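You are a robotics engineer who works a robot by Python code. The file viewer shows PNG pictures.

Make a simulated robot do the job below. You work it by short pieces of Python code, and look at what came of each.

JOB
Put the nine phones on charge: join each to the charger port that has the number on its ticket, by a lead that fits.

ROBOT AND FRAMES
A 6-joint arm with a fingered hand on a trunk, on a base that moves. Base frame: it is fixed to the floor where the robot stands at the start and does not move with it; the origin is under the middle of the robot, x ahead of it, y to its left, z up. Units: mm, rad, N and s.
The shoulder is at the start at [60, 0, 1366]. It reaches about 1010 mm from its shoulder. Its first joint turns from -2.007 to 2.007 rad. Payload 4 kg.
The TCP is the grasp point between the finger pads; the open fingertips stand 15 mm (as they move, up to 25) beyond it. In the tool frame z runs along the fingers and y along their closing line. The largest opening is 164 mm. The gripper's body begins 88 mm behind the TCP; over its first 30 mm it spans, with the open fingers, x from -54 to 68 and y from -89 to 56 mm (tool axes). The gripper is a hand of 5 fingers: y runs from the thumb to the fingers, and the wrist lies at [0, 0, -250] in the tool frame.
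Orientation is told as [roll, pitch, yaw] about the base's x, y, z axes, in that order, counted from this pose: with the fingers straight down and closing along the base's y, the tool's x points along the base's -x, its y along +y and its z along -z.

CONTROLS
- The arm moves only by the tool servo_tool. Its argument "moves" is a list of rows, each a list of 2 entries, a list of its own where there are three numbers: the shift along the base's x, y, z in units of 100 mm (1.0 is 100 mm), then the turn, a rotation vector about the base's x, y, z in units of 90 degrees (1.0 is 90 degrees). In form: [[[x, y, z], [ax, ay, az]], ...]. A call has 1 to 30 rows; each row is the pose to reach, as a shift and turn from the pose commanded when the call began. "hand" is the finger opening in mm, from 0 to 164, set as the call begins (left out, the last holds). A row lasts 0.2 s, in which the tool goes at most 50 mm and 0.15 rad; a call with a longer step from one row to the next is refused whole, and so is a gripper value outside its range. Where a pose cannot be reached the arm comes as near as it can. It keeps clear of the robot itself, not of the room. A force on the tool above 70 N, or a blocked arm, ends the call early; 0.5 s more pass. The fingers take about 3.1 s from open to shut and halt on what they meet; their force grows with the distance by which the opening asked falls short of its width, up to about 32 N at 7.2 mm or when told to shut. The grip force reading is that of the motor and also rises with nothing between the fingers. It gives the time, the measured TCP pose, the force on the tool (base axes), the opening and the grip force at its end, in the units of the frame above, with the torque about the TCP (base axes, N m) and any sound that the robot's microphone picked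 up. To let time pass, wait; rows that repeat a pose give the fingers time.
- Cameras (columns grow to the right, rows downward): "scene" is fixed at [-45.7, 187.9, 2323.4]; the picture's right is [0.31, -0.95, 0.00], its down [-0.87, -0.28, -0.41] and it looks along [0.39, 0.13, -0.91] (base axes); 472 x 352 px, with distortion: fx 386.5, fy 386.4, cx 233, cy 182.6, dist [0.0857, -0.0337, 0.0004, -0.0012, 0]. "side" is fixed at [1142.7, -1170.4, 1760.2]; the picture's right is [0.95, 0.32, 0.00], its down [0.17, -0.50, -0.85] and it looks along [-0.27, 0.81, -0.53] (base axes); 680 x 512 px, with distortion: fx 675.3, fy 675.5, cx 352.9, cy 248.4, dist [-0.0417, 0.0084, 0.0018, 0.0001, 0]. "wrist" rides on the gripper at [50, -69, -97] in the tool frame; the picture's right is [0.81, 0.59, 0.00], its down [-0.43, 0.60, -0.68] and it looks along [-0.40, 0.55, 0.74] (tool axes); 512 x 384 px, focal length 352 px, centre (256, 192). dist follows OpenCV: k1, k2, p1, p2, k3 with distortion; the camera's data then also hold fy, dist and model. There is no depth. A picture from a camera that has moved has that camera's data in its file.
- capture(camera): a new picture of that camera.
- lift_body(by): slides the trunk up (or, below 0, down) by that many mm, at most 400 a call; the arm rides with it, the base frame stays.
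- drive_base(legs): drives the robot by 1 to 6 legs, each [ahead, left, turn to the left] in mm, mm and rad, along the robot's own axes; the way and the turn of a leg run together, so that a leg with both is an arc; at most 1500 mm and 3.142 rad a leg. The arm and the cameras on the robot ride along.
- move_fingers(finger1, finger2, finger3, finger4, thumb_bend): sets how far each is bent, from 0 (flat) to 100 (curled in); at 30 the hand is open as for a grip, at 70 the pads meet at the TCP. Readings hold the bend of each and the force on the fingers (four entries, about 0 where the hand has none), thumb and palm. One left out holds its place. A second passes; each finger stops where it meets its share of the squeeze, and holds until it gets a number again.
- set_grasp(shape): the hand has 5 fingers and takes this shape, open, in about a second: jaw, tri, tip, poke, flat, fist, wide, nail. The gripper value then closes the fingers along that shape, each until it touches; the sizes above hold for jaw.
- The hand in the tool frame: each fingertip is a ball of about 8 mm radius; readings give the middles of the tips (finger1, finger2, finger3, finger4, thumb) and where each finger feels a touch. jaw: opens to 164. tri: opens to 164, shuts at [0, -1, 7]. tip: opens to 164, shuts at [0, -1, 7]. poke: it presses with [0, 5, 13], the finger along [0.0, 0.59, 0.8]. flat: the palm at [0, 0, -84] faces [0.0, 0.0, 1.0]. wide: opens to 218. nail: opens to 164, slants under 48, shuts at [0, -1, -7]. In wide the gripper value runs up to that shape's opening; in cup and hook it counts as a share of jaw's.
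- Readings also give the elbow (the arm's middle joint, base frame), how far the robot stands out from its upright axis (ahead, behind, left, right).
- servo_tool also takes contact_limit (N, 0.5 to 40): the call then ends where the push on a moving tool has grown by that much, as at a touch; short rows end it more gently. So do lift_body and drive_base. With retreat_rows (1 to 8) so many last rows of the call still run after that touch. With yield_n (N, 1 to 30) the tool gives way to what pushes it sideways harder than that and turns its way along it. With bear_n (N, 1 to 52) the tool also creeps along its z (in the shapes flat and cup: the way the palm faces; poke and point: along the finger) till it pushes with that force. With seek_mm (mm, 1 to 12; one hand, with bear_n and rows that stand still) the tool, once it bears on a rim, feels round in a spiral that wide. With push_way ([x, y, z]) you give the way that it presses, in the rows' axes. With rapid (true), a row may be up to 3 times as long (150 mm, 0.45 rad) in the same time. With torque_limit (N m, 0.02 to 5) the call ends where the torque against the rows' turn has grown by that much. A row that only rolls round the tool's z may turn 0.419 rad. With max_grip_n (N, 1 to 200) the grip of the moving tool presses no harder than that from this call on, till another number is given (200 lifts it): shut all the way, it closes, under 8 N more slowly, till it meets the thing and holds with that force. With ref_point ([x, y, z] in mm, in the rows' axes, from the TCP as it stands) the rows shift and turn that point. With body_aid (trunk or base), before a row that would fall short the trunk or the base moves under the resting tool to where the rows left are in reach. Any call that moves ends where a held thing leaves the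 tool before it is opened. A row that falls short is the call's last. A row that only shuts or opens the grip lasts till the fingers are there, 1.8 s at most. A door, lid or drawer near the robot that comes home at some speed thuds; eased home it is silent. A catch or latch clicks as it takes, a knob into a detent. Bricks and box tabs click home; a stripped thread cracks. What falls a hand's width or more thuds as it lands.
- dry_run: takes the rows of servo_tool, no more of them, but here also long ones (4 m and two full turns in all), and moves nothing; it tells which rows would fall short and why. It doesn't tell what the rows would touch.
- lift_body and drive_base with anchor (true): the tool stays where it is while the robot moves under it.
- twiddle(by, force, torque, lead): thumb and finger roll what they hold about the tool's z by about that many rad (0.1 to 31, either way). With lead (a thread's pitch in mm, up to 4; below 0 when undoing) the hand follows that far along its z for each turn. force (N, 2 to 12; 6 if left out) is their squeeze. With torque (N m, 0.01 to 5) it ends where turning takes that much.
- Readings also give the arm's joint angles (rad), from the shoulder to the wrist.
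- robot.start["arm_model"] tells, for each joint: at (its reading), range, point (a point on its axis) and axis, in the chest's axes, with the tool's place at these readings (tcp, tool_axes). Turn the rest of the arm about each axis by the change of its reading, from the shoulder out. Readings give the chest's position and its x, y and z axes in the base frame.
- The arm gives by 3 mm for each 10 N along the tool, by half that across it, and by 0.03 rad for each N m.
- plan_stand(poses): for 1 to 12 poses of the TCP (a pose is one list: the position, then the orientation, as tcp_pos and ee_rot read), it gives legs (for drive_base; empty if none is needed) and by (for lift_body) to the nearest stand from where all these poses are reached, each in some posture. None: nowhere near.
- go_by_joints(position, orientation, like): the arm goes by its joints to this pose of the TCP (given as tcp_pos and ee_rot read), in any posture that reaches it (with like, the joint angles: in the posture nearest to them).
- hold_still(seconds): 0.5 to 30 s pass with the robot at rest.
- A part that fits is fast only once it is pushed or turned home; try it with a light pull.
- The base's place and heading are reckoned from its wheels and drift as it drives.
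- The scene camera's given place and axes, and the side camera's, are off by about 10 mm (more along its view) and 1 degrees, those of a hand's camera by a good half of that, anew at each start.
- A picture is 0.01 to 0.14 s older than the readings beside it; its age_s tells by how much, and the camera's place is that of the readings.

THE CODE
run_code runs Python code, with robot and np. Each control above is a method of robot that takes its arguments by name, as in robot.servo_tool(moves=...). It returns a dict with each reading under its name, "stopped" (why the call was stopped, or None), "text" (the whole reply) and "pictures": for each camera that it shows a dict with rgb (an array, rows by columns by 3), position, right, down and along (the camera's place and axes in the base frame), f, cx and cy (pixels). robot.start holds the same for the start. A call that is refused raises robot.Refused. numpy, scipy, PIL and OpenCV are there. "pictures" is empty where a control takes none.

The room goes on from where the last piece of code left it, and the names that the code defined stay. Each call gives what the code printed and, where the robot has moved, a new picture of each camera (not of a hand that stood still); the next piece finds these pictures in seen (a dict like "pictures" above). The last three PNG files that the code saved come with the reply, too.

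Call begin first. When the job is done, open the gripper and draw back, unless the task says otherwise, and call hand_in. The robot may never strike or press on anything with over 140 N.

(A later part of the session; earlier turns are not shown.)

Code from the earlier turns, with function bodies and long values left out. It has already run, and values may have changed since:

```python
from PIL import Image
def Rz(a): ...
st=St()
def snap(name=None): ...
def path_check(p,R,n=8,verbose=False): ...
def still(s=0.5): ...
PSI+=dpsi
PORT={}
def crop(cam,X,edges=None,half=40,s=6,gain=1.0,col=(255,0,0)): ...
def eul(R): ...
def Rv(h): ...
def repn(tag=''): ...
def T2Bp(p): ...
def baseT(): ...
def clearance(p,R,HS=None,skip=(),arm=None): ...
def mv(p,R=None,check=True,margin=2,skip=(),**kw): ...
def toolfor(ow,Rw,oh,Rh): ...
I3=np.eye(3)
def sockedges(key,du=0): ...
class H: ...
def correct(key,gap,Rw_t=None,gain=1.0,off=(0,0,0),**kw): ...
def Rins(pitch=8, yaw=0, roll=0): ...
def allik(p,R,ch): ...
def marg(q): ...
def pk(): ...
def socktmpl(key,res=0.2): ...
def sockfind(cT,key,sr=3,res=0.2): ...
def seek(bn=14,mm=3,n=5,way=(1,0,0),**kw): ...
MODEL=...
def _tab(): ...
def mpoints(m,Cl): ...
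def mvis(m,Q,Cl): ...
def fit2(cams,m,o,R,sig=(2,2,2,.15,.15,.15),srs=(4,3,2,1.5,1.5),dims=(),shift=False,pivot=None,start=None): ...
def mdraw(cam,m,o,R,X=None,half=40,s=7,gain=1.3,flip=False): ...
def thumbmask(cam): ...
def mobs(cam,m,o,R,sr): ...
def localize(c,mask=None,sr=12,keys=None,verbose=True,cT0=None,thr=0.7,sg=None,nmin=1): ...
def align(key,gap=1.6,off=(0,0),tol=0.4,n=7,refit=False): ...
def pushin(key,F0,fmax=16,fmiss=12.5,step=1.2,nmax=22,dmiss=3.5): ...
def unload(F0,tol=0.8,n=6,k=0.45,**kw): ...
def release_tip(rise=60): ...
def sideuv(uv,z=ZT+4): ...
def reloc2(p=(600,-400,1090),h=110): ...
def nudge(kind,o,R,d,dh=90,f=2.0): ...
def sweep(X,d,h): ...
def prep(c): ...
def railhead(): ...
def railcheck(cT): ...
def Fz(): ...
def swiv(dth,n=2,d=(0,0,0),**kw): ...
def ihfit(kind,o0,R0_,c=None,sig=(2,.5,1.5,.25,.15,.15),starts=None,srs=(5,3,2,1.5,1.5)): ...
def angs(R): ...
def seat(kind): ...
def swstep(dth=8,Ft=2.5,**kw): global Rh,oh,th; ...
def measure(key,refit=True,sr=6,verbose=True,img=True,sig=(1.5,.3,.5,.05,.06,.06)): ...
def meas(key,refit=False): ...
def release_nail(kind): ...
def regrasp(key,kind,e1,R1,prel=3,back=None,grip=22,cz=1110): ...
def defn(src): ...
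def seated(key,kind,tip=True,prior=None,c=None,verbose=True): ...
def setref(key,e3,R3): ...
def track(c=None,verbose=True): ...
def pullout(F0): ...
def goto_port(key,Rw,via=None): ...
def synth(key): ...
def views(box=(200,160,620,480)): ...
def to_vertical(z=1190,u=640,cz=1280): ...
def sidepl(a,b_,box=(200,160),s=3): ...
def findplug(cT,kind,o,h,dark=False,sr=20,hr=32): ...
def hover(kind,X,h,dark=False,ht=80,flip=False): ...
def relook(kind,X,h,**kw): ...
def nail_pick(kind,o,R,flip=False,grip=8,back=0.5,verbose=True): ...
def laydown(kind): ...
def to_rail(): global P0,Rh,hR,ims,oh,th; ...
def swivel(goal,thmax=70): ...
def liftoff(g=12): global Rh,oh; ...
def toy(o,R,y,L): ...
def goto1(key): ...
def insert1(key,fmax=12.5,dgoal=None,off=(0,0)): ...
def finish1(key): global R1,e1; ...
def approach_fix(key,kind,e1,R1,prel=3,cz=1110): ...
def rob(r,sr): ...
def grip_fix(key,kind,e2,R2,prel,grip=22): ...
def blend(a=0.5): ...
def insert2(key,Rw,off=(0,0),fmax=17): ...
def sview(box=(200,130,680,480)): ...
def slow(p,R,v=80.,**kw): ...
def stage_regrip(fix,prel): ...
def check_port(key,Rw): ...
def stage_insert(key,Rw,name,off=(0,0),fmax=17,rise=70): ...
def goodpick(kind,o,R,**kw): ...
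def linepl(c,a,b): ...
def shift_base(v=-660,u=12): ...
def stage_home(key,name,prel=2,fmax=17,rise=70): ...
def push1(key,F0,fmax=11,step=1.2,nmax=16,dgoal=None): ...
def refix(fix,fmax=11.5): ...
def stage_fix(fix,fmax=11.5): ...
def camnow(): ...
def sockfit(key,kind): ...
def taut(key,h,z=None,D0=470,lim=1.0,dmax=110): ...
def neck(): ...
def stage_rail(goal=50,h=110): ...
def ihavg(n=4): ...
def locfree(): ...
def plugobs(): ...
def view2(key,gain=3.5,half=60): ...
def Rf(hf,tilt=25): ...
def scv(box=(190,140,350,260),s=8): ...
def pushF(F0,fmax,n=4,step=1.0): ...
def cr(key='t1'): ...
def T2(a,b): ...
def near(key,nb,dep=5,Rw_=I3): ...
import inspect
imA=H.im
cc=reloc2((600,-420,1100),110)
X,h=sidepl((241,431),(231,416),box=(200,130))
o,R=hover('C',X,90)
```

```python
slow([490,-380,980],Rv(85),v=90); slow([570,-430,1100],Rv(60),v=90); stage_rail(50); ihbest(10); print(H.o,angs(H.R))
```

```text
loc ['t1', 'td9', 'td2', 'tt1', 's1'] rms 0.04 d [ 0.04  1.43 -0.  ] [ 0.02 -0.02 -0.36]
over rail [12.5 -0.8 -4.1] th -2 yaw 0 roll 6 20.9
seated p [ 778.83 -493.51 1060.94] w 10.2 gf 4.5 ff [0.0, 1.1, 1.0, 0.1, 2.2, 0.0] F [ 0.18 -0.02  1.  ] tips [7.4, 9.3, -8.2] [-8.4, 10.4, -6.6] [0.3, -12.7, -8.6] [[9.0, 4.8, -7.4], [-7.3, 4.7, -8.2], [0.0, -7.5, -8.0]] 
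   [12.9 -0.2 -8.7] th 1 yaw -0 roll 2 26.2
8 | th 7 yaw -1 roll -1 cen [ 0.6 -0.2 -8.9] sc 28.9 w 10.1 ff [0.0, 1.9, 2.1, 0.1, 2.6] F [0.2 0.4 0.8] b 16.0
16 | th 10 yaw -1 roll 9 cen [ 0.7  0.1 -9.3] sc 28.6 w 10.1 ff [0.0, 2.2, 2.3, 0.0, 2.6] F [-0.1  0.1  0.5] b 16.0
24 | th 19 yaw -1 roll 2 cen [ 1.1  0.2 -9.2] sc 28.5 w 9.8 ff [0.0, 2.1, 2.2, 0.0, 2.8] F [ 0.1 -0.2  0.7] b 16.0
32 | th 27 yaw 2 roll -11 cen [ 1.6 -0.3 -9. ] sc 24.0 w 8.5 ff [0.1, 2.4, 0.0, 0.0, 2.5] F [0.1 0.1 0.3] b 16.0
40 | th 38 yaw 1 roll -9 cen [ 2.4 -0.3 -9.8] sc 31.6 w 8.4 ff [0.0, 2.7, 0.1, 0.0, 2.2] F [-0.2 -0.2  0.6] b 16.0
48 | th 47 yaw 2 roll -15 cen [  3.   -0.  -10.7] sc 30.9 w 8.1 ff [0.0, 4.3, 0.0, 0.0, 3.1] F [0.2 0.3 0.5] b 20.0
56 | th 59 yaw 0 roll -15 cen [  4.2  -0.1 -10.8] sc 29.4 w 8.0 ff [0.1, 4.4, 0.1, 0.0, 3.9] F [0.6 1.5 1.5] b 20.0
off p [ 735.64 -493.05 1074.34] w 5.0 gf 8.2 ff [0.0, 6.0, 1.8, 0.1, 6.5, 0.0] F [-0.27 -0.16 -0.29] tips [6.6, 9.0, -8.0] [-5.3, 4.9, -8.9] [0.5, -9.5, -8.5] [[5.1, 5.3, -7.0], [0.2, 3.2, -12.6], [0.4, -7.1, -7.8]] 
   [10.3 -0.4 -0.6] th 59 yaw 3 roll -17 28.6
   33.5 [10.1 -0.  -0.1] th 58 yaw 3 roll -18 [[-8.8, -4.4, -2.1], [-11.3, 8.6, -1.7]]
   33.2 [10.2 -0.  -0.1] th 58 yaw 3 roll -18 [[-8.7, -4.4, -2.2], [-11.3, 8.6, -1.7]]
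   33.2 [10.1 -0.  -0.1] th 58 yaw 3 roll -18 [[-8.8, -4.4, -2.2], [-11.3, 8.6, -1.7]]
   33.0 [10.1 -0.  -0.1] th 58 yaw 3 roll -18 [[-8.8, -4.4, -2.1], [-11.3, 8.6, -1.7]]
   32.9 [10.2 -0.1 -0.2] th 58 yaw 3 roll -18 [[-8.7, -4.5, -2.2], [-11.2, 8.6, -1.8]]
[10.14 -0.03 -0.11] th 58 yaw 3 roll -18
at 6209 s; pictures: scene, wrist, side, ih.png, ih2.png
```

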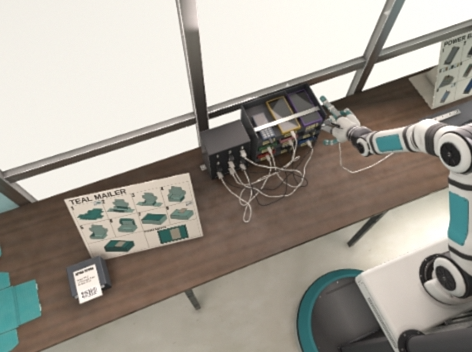

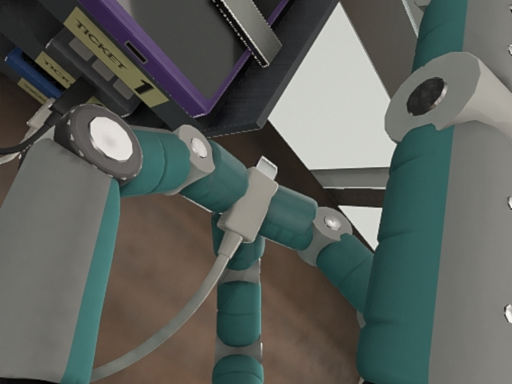

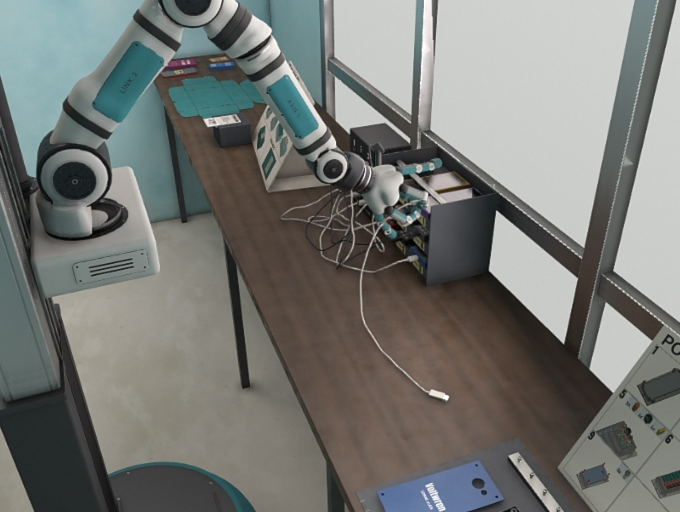

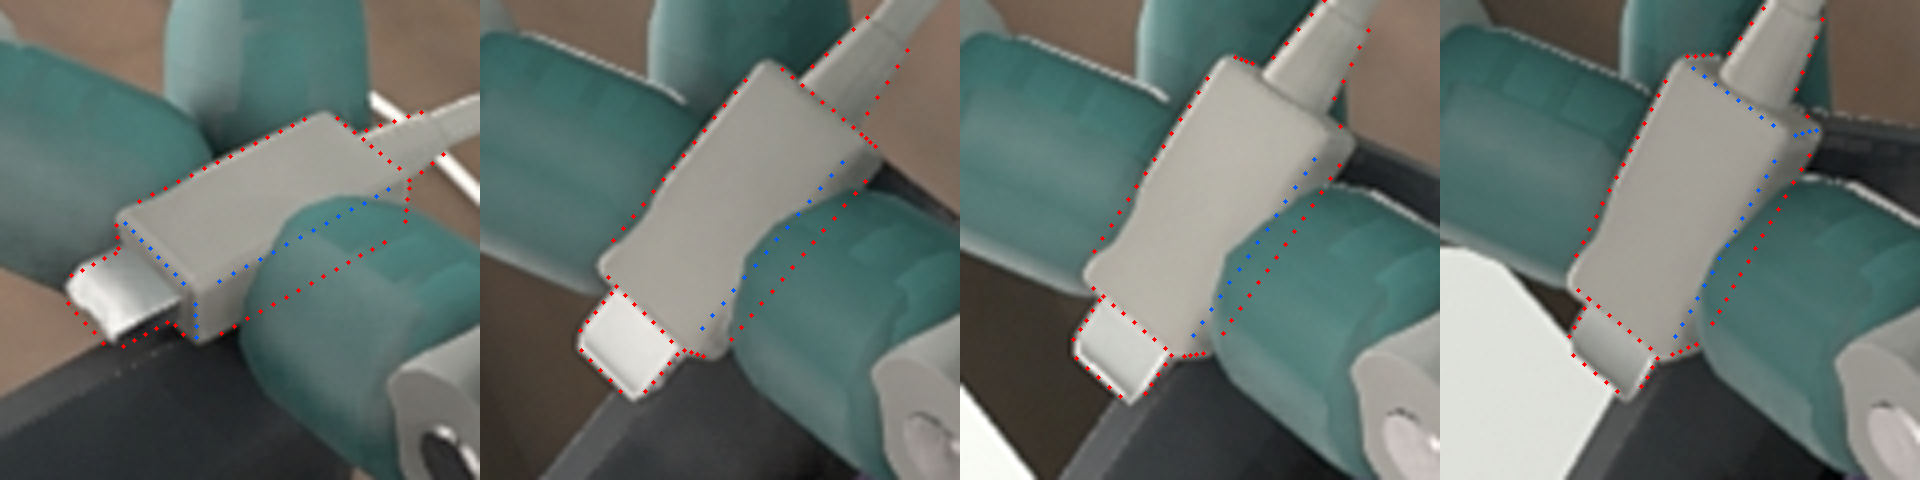

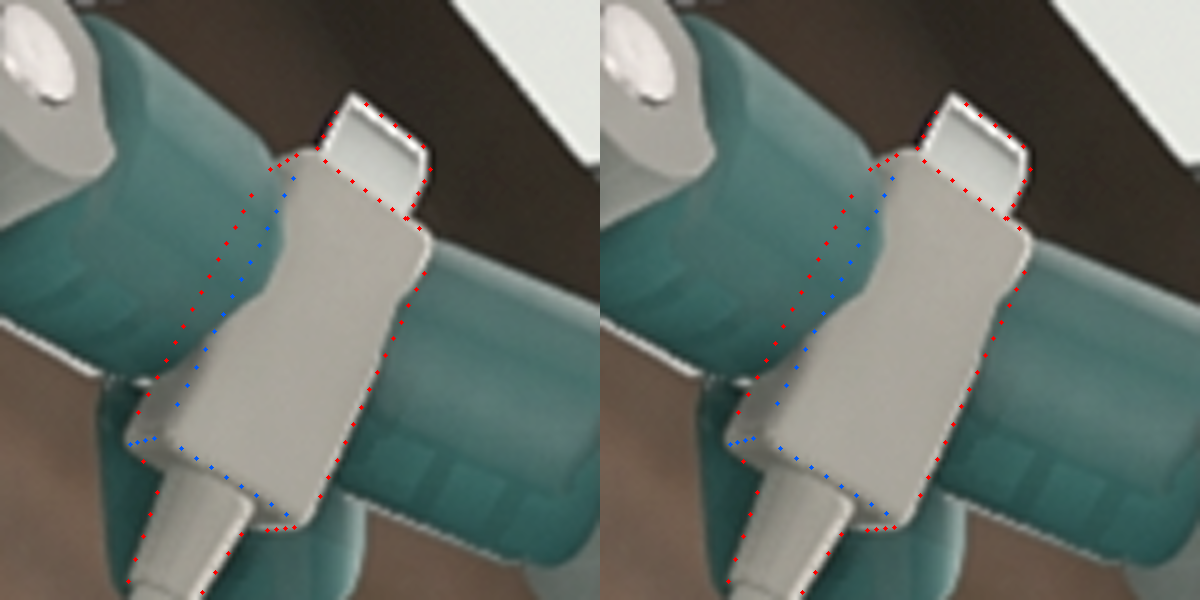

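```python
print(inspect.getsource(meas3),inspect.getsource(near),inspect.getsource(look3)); raycorr(1.0)
for du in (27,10,3): print(du,clearance(*toolfor(PORT['t1']-[du,0,0],I3,H.o,H.R)))
p_,R_=toolfor(PORT['t1']-[3,0,0],I3,H.o,H.R); print(p_,path_check(T2Bp(p_),Rz(PSI)@R_))
```

```text
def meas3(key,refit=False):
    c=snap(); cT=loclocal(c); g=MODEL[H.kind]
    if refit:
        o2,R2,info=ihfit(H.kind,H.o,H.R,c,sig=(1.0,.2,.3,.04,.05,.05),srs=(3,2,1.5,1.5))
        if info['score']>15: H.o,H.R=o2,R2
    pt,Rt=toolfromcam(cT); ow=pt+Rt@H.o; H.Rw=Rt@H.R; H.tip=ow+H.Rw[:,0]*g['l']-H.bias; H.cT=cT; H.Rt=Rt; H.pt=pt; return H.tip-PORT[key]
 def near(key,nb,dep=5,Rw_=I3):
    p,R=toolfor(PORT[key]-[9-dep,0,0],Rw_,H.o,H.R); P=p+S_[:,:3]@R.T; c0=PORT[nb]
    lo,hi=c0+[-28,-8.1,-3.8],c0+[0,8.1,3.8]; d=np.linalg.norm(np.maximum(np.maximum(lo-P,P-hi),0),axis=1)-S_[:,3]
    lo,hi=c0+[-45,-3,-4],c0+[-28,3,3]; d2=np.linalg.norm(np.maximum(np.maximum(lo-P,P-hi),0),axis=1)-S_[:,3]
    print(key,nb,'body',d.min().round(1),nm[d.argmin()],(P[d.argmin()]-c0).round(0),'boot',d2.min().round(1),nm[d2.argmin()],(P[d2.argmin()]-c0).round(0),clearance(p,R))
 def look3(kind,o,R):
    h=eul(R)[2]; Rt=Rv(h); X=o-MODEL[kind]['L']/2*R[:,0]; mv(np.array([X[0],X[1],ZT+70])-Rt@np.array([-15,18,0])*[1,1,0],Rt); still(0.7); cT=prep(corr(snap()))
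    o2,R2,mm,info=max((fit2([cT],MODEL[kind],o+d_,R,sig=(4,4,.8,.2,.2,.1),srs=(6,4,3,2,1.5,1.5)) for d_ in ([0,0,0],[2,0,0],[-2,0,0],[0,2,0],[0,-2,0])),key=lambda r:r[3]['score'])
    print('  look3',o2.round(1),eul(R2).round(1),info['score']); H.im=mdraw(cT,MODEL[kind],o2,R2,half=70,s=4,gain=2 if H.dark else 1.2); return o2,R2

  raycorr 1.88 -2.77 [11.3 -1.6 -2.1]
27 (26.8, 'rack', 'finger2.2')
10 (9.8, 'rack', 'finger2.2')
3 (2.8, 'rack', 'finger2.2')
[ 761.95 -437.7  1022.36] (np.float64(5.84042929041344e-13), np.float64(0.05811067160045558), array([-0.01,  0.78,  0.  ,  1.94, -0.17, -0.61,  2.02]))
at 6210 s; pictures: scene, wrist, side
```

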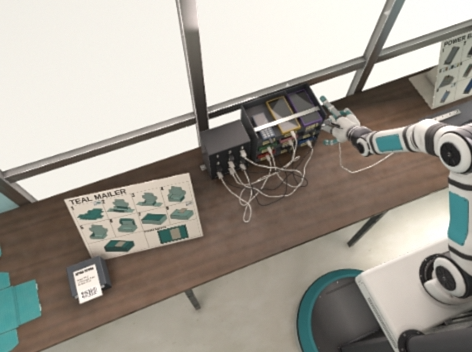

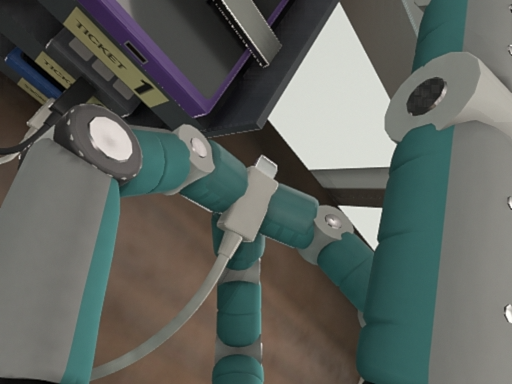

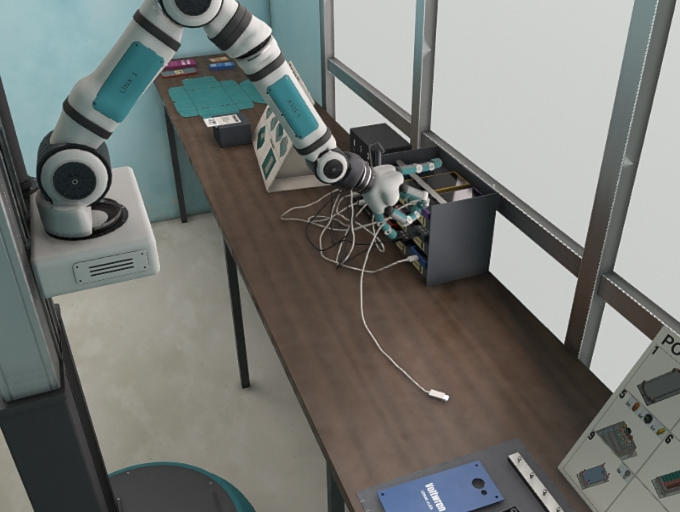

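```python
key='t1'; p_,R_=toolfor(PORT[key]-[7+20,0,0],I3,H.o,H.R); mv(p_+[-20,0,25],R_,contact_limit=4); mv(p_+[0,0,3],R_,contact_limit=4); still(0.7); H.d=None; measure(key,refit=False,sr=8); ihbest(10); raycorr(1.0); measure(key,refit=False,sr=4,img=False); view2(key,1.3); print(H.loc,H.d)
```

```text
loc ['td1', 'td9', 'tt1', 's1'] rms 0.26 d [1.81 2.25 0.33] [-0.04  0.01  0.09]
  tip-socket [-18.95   2.4    4.01] eul [0.02 0.11 0.26]
   31.4 [10.3 -0.7 -0.4] th 57 yaw 4 roll -16 [[-8.8, -5.2, -2.4], [-11.5, 7.8, -1.1]]
   30.8 [10.2 -0.7 -0.4] th 57 yaw 4 roll -16 [[-8.9, -5.2, -2.3], [-11.6, 7.8, -1.0]]
   30.8 [10.2 -0.7 -0.3] th 57 yaw 4 roll -16 [[-8.8, -5.2, -2.4], [-11.6, 7.8, -1.1]]
   30.6 [10.2 -0.6 -0.2] th 57 yaw 4 roll -17 [[-8.9, -5.2, -2.3], [-11.6, 7.8, -1.0]]
   30.5 [10.2 -0.7 -0.3] th 57 yaw 4 roll -16 [[-8.9, -5.2, -2.3], [-11.6, 7.8, -1.0]]
  raycorr 1.61 -1.78 [11.  -1.7 -1.7]
  loc ['t1', 'td1', 'td9', 'tt1', 's1'] rms 0.25 d [ 0.06  0.08 -0.06] [-0.06  0.02  0.07]
  tip-socket [-18.77   2.77   3.79] eul [ 1.42 -1.62  0.91]
True [ 1.83  2.3   0.32 -0.    0.    0.  ]
at 6217 s; pictures: scene, wrist, side, ih2.png, ih.png
```

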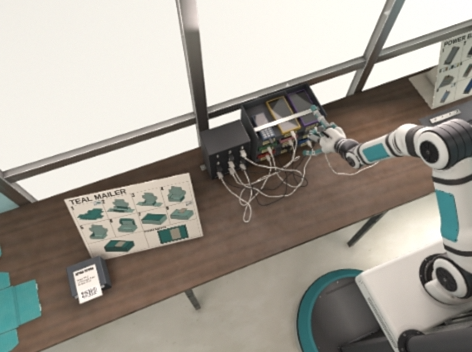

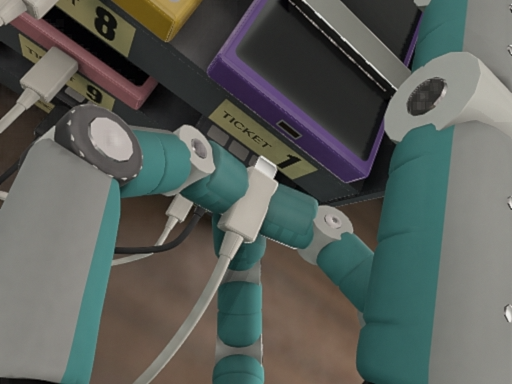

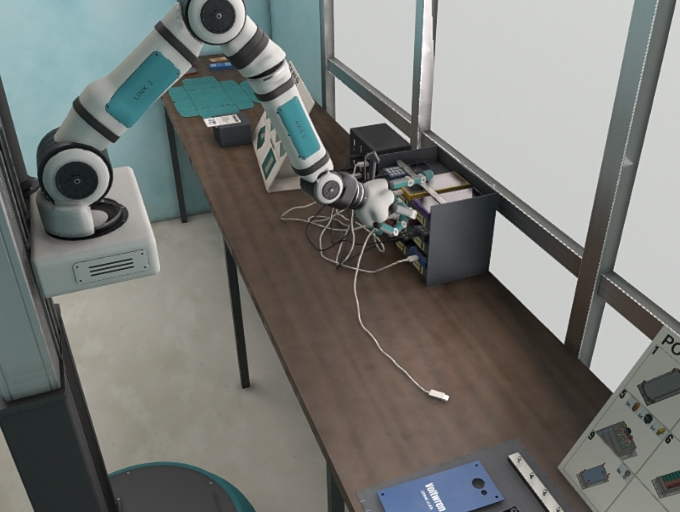

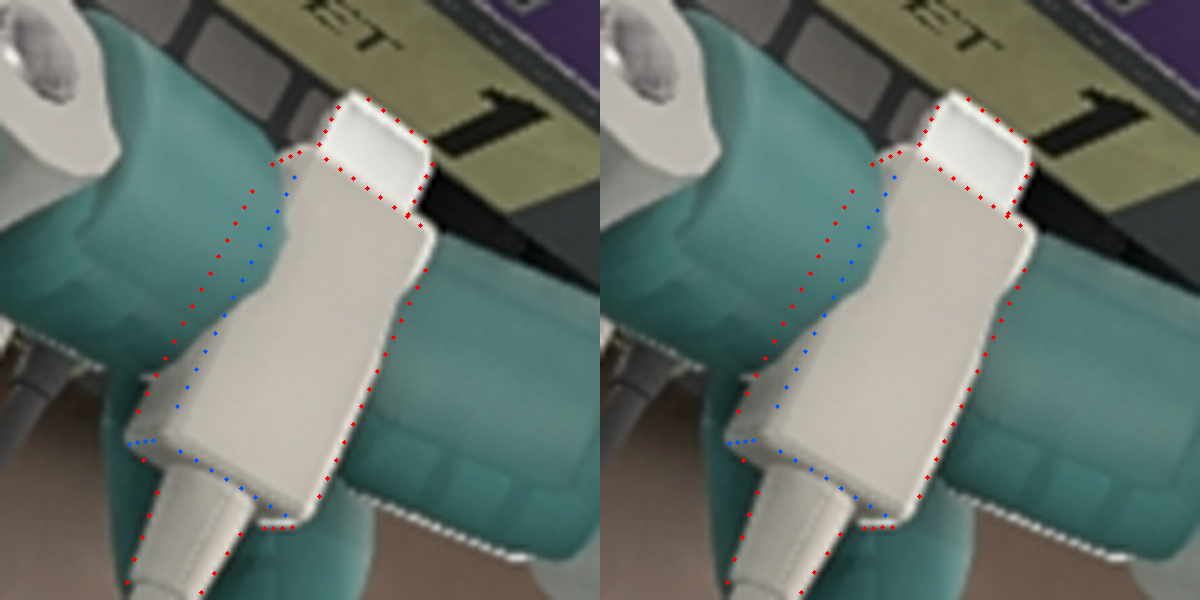

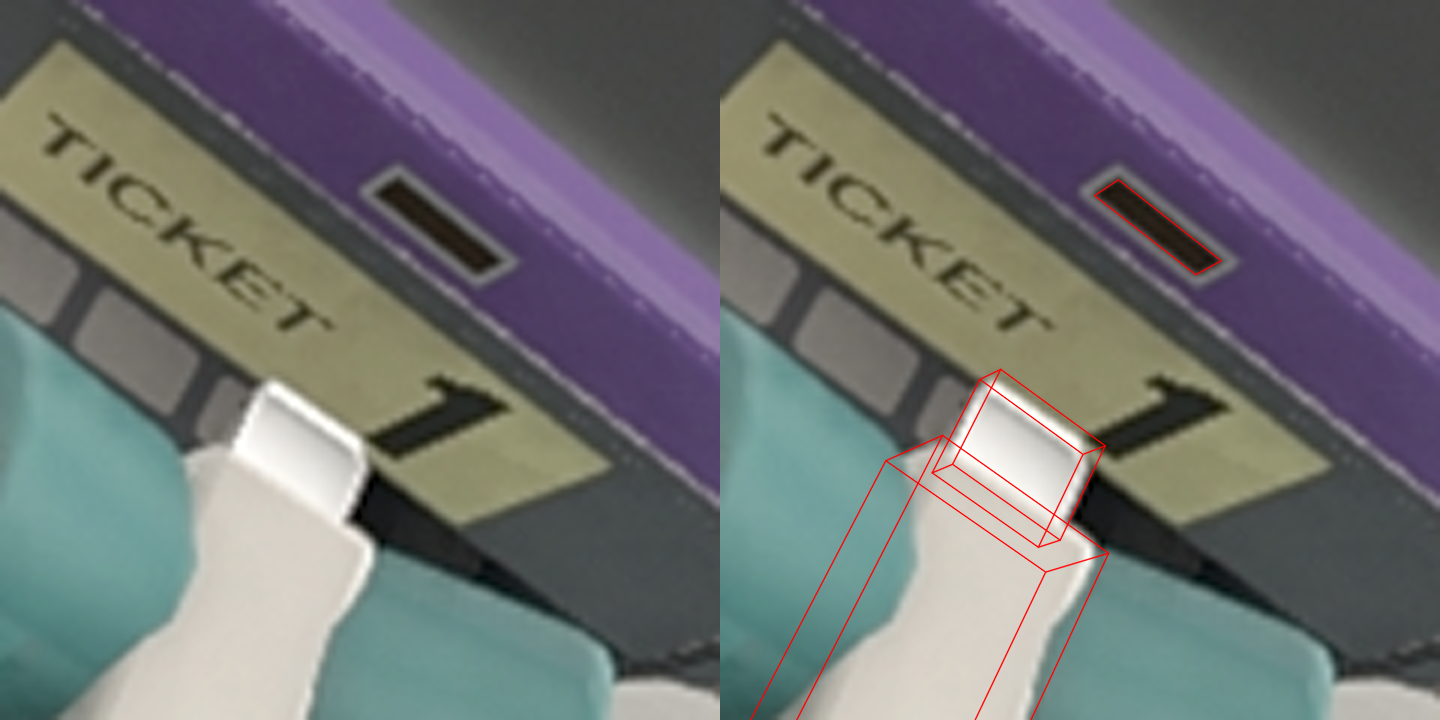

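```python
correct('t1',9,gain=0.9,contact_limit=3); still(0.5); measure('t1',refit=False,sr=4,img=False); print(H.loc); setlocal(H.cT); correct('t1',4,gain=0.6); still(0.5); e=align3('t1'); repn(); print(eul(H.Rw)); Image.open('ih.png').save('ih.png')
```

```text
localize: too few 0
  tip-socket [-6.17 -1.04  0.74] eul [0.06 0.05 0.  ]
False
  local 81
   align [[-4.0, 0.2, 0.1, (77, 38)], [-1.7, -0.1, -0.4, (72, 34)], [-1.9, -0.0, -0.3, (71, 28)]]
 p [ 752.28 -439.3  1021.54] w 5.0 gf 12.0 ff [0.1, 9.5, 1.7, 0.0, 9.5, 0.0] F [-0.03  0.15  0.23] tips [6.3, 9.0, -8.4] [-4.8, 4.9, -9.9] [0.6, -9.4, -7.7] [[5.2, 4.7, -7.8], [0.4, 3.2, -12.2], [0.9, -7.0, -8.1]] 
[ 0.06  0.08 -0.01]
at 6223 s; pictures: scene, wrist, side, ih.png
```

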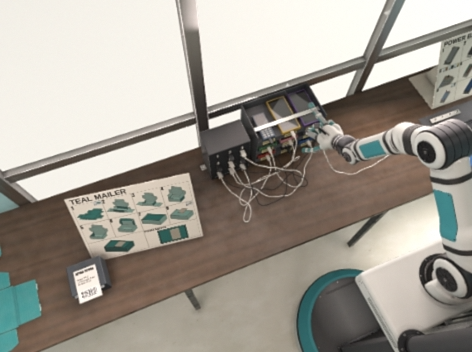

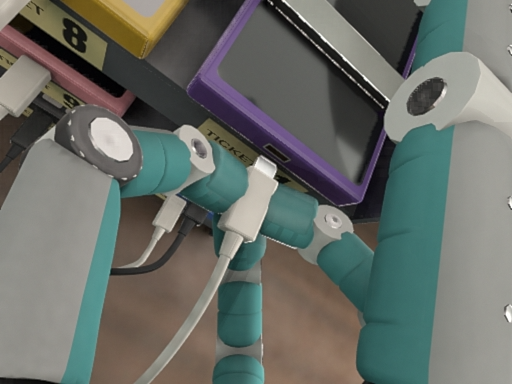

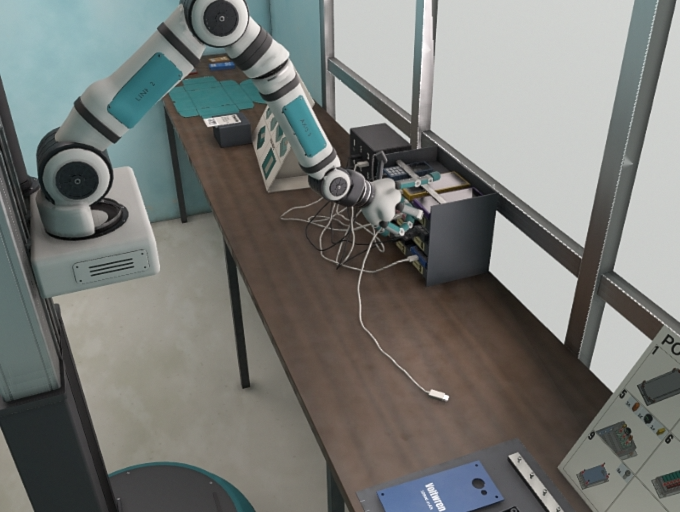

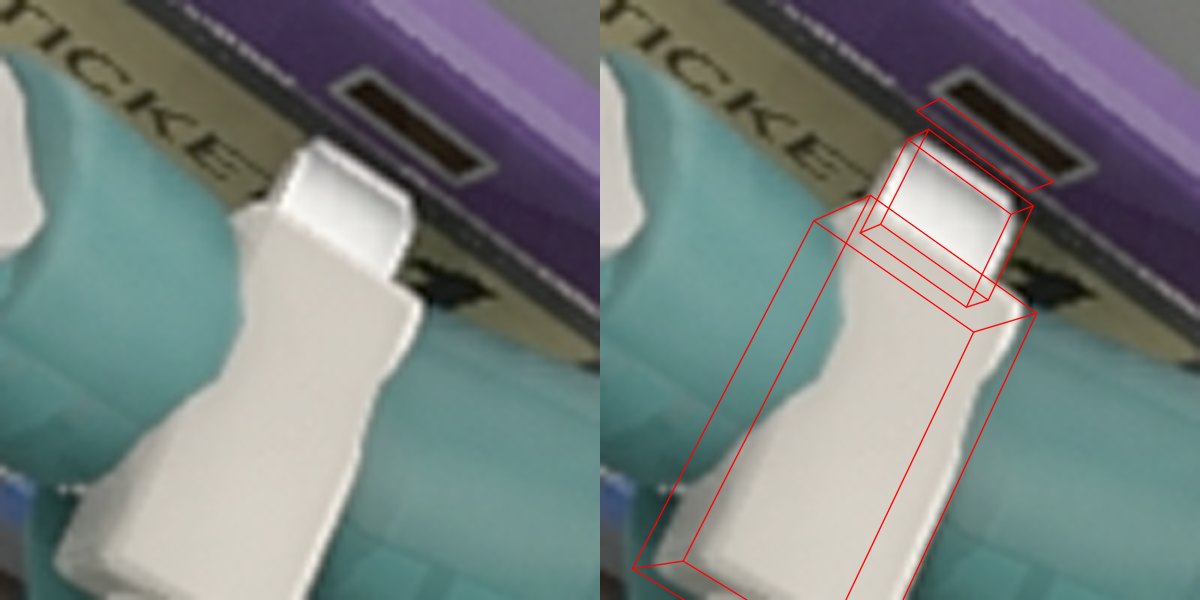

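```python
measure('t1',refit=False,sr=8,img=False); print(H.loc,H.d); measure('t1',refit=False,sr=4,img=False); view2('t1',1.3,half=50)
```

```text
loc ['td8', 't1', 'td9', 's1'] rms 0.2 d [-1.76  0.28 -0.21] [-0.21  0.01  0.03]
  tip-socket [-3.57  0.78 -1.23] eul [-0.15  0.04  0.01]
True [ 1.1   2.34 -0.04 -0.    0.    0.  ]
  loc ['td8', 't1', 'td9', 's1'] rms 0.21 d [-1.04  0.26  0.14] [-0.22  0.01  0.03]
  tip-socket [-3.59  0.79 -1.19] eul [-0.15  0.03  0.01]
at 6223 s; pictures: ih.png
```

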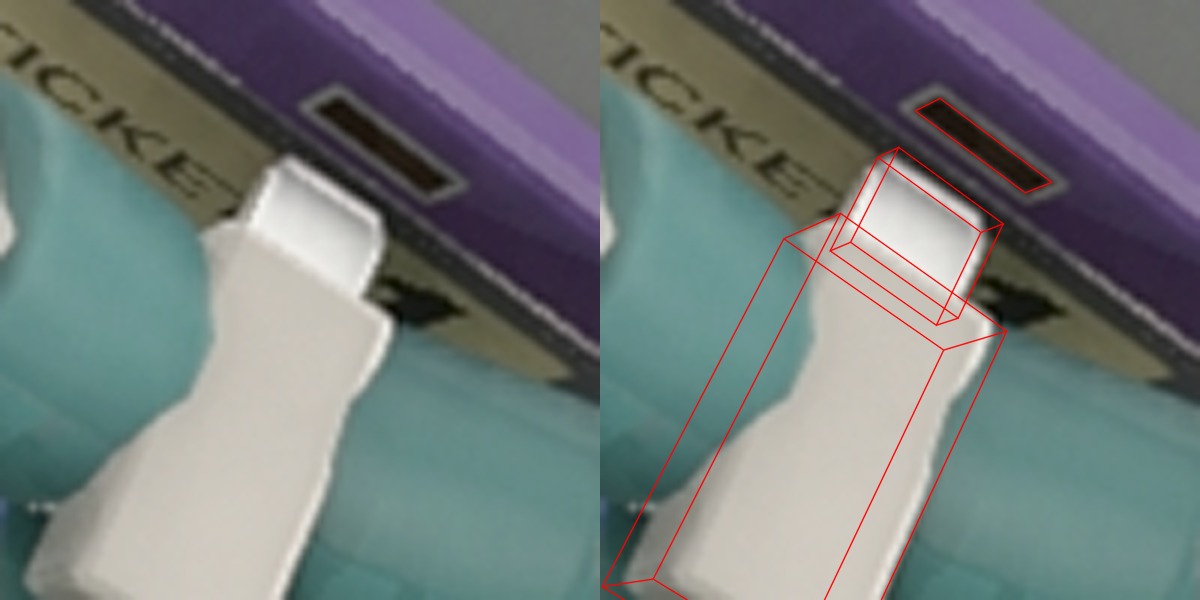

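```python
setlocal(H.cT); e=align3('t1'); Image.open('ih.png').save('ih2.png'); e,F=push3('t1',H.F0,fmax=5); print(e,F)
```

```text
local 83
   align [[-3.6, 0.8, -1.2, (83, 83)], [0.0, -0.7, -0.1, (73, 26)], [-1.4, 0.1, -0.0, (75, 34)]]
   push -1.4,0.1,-0.2|-0.2,-0.3,-0.2  -0.4,0.1,-0.2|-0.4,0.3,-0.2  0.3,-0.1,-0.0|-1.8,0.3,-0.3  1.5,0.1,0.2|-2.3,0.1,-0.9  1.3,0.1,0.2|-2.5,0.0,-0.2  2.2,-0.0,-0.3|-3.9,0.5,-0.9  3.3,0.0,-0.8|-5.8,0.2,-1.2
[ 3.3   0.04 -0.78] [-5.81  0.23 -1.24]
at 6232 s; pictures: scene, wrist, side, ih2.png, ih.png
```

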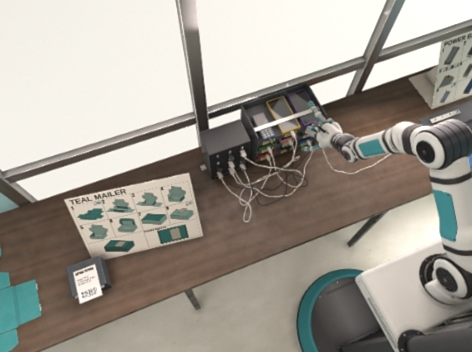

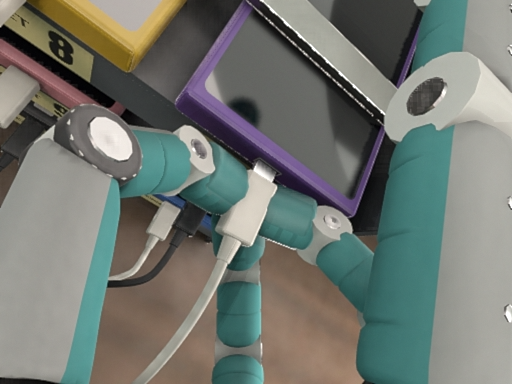

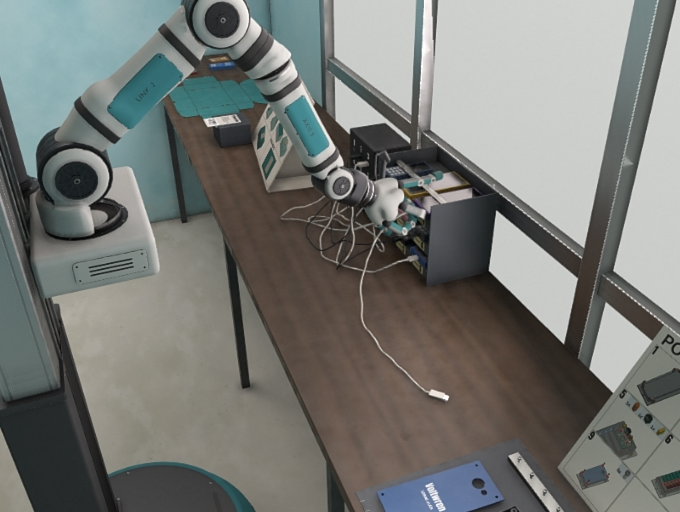

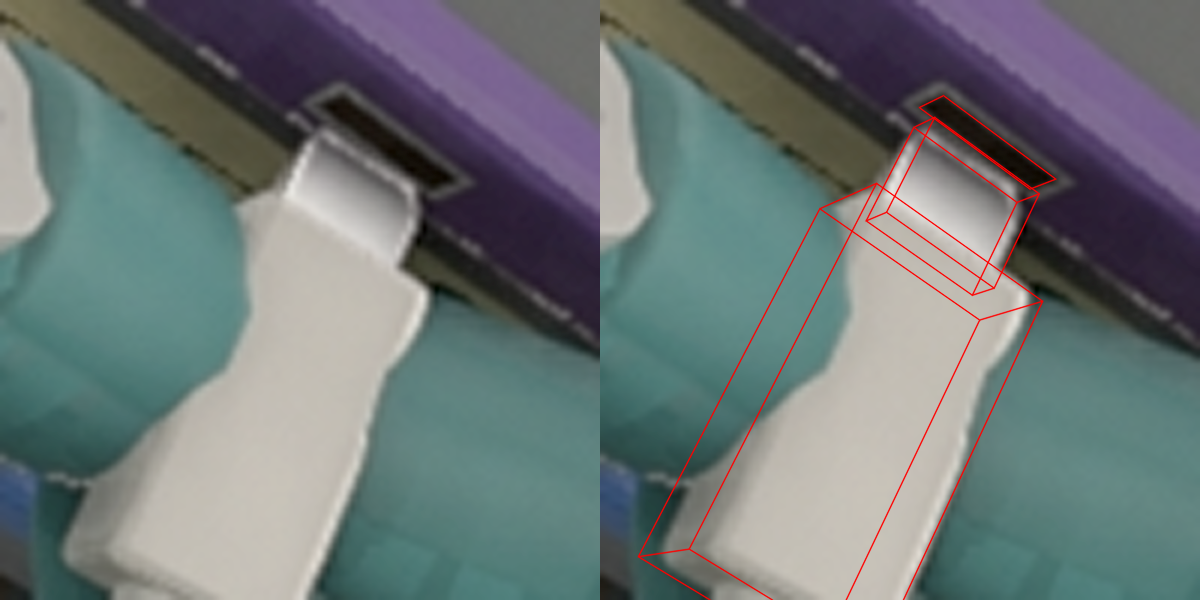

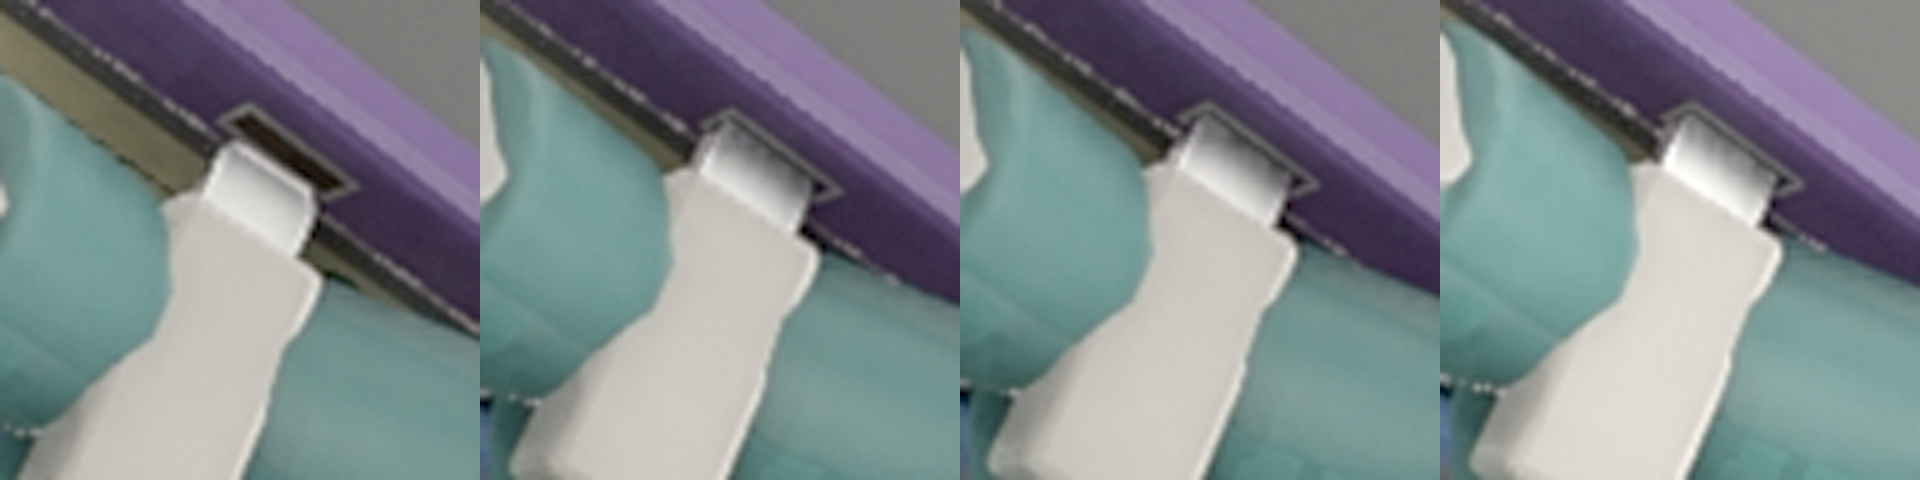

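```python
H.bias=np.zeros(3); im0=sockfit('t1','C'); print(7+(H.so-PORT['t1'])[0]); 
cl=prep(loclocal(snap())); print(cl['position']-H.cT['position']); Image.fromarray(np.hstack([im0,crop(cl,PORT['t1']-[6,0,0],sockedges('t1'),30,10,1.5)])).save('ih.png')
```

```text
fit [-7.2 -0.4 -0.1] [ 2.7 -4.3  4. ] 25.7 True
-0.19742651481726625
[1.81 1.79 0.39]
at 6232 s; pictures: ih.png
```

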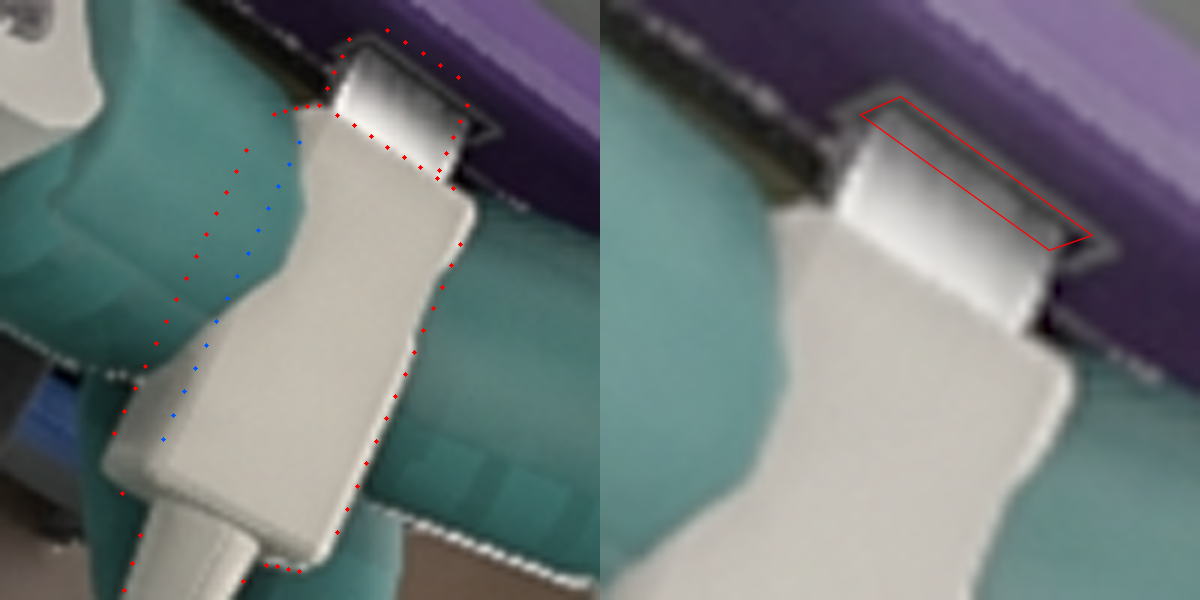

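```python
defn('''
def camnow():
    c=snap()
    if getattr(H,'uselocal',False): return prep(loclocal(c)),True
    cT0=corr(c)
    if H.d is not None: cT0=dict(cT0); cT0['position']=cT0['position']+H.d[:3]
    cc,d=localize(c,mask=handmask(c),sr=4,cT0=cT0,verbose=False); return prep(cc or cT0),cc is not None
''')
H.uselocal=True; im0=sockfit('t1','C'); print(7+(H.so-PORT['t1'])[0],H.linfo); Image.fromarray(im0).save('ih.png'); repn()
```

```text
fit [-5.3  0.6 -0.4] [ 1.9 -3.1  3.3] 26.0 True
1.6669928784726835 (68, 17)
 p [ 757.62 -440.03 1021.14] w 5.6 gf 12.4 ff [0.0, 11.0, 1.6, 0.0, 11.9, 0.0] F [-5.67  0.24 -1.07] tips [5.7, 8.9, -8.5] [-4.8, 4.9, -9.9] [-0.1, -9.0, -8.7] [[5.1, 5.6, -8.0], [-0.3, 3.0, -13.5], [1.2, -6.6, -8.8]]
at 6232 s; pictures: ih.png
```

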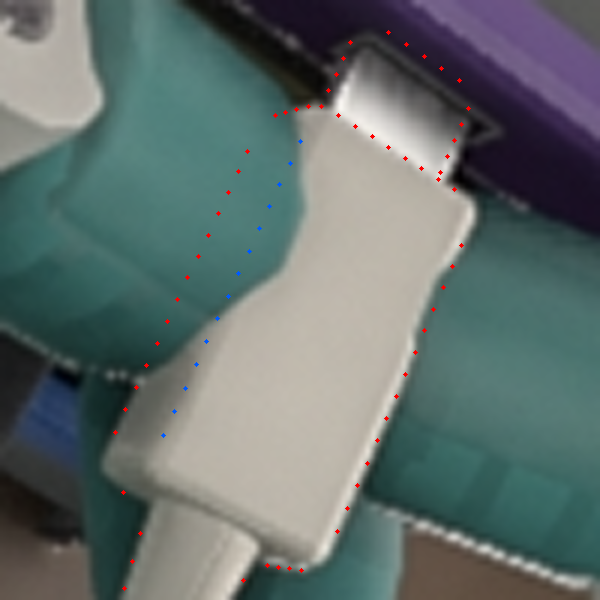

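```python
def relocal():
    c=snap(); cT=loclocal(c); H.c=c; setlocal(cT)
relocal(); square('t1',0.8,gt=(0.5,1,1)); im0=sockfit('t1','C'); pushS(H.F0,8.5,n=4); im1=sockfit('t1','C'); print(7+(H.so-PORT['t1'])[0],H.linfo); Image.fromarray(np.hstack([im0,im1])).save('ih.png'); repn()
```

```text
  local 76
  sq [-0.8  2.5 -2.6] [-4.9 -0.9 -0.8]
  fit [-5.3  0.6 -0.2] [ 0.1  0.4 -0.6] 27.1 True
    [-5.2 -1.  -0.9] [ 758.3 -438.9 1022.1]
    [-6.4 -0.2 -0.6] [ 758.9 -438.4 1021. ]
    [-8.1 -0.3 -1.2] [ 758.3 -438.8 1020.6]
    [-8.5 -0.3 -1.4] [ 758.6 -439.1 1021.1]
  fit [-4.1  0.3 -0.3] [ 0.7 -3.   2.2] 28.0 True
2.9095863062638045 (68, 17)
 p [ 758.59 -439.15 1021.14] w 5.7 gf 12.2 ff [0.0, 11.0, 2.5, 0.0, 10.6, 0.0] F [-8.33 -0.33 -1.24] tips [6.1, 8.8, -8.5] [-4.8, 4.9, -9.9] [-0.1, -9.0, -8.7] [[4.8, 5.4, -7.7], [-0.2, 4.3, -13.4], [0.7, -7.0, -9.3]]
at 6237 s; pictures: scene, wrist, side, ih.png
```

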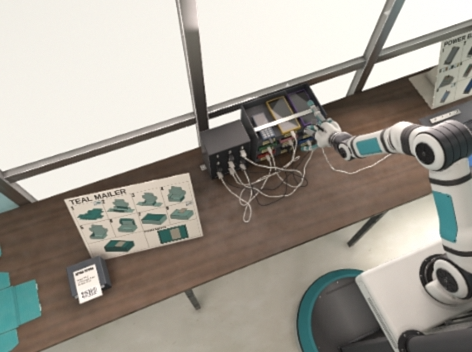

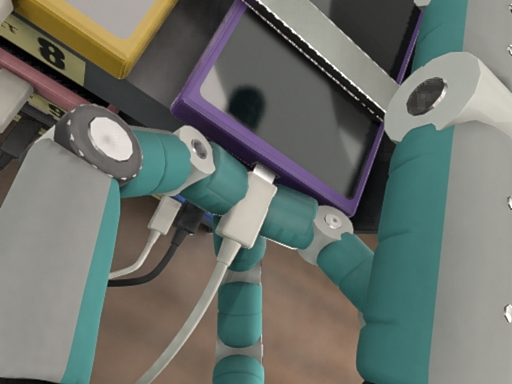

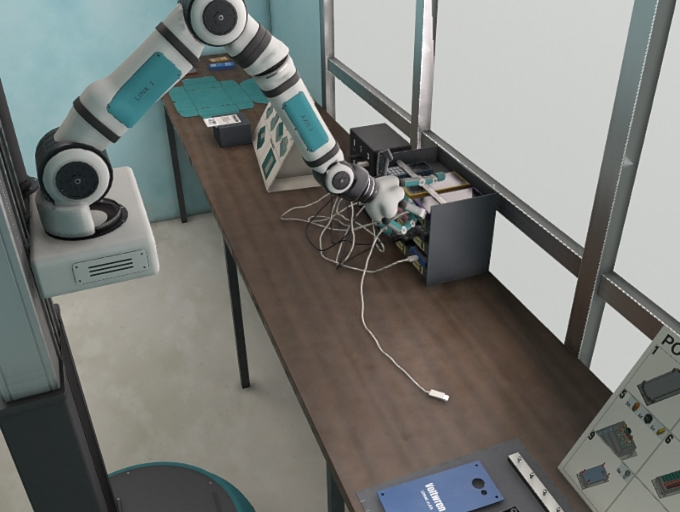

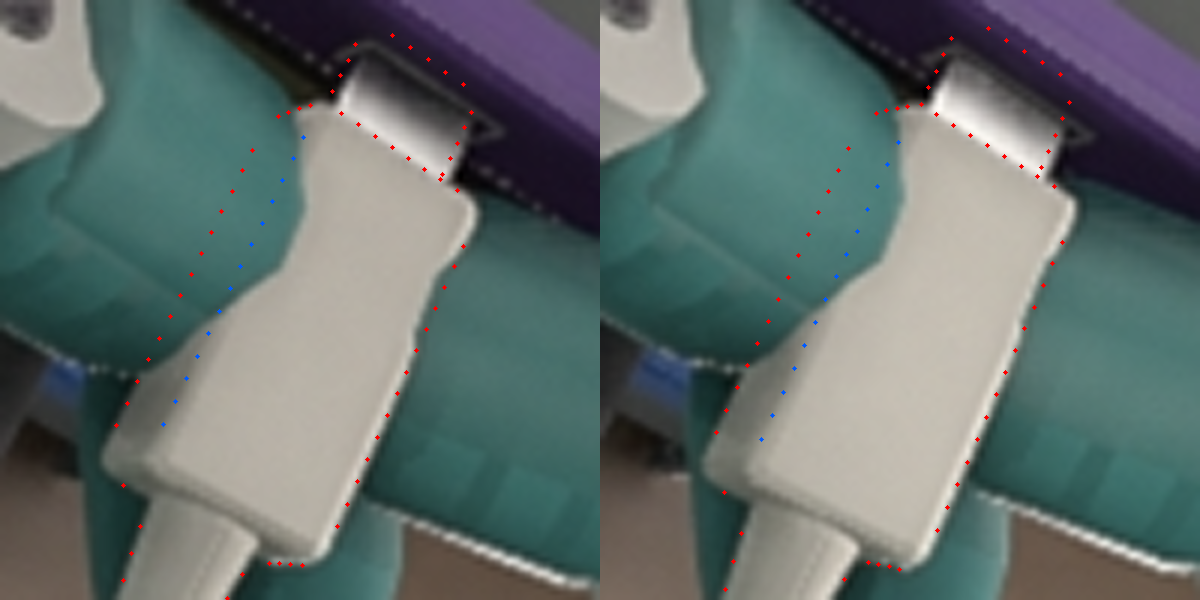

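```python
relocal(); square('t1',0.7,gt=(0.5,1,1)); im0=sockfit('t1','C'); pushS(H.F0,11.5,n=5); im1=sockfit('t1','C'); print(7+(H.so-PORT['t1'])[0],H.linfo); Image.fromarray(np.hstack([im0,im1])).save('ih.png'); repn()
```

```text
local 76
  sq [-0.2  2.1 -1.5] [-7.5 -0.9 -1. ]
  fit [-3.6  0.3 -0.1] [0.8 0.2 1.1] 26.4 True
    [-9.7 -1.  -1.2] [ 759.3 -439.9 1022.6]
    [-10.3  -0.9  -1.5] [ 760.  -439.9 1021.3]
    [-10.7  -1.4  -1.6] [ 760.1 -440.  1021.3]
    [-11.4  -2.3  -1.5] [ 760.6 -439.7 1020.9]
    [-11.   -0.7  -1.7] [ 761.  -439.5 1020.2]
  fit [-2.6 -0.  -0.3] [ 0.6 -6.4  1.9] 30.5 True
4.375469148175853 (65, 8)
 p [ 760.98 -439.54 1020.24] w 5.9 gf 11.9 ff [0.0, 11.4, 3.3, 0.0, 11.2, 0.0] F [-10.91  -0.72  -1.52] tips [5.8, 8.4, -8.9] [-5.6, 6.2, -9.4] [-0.1, -9.0, -8.7] [[5.6, 4.9, -8.9], [-1.1, 4.5, -14.6], [0.9, -6.1, -8.9]]
at 6243 s; pictures: scene, wrist, side, ih.png
```

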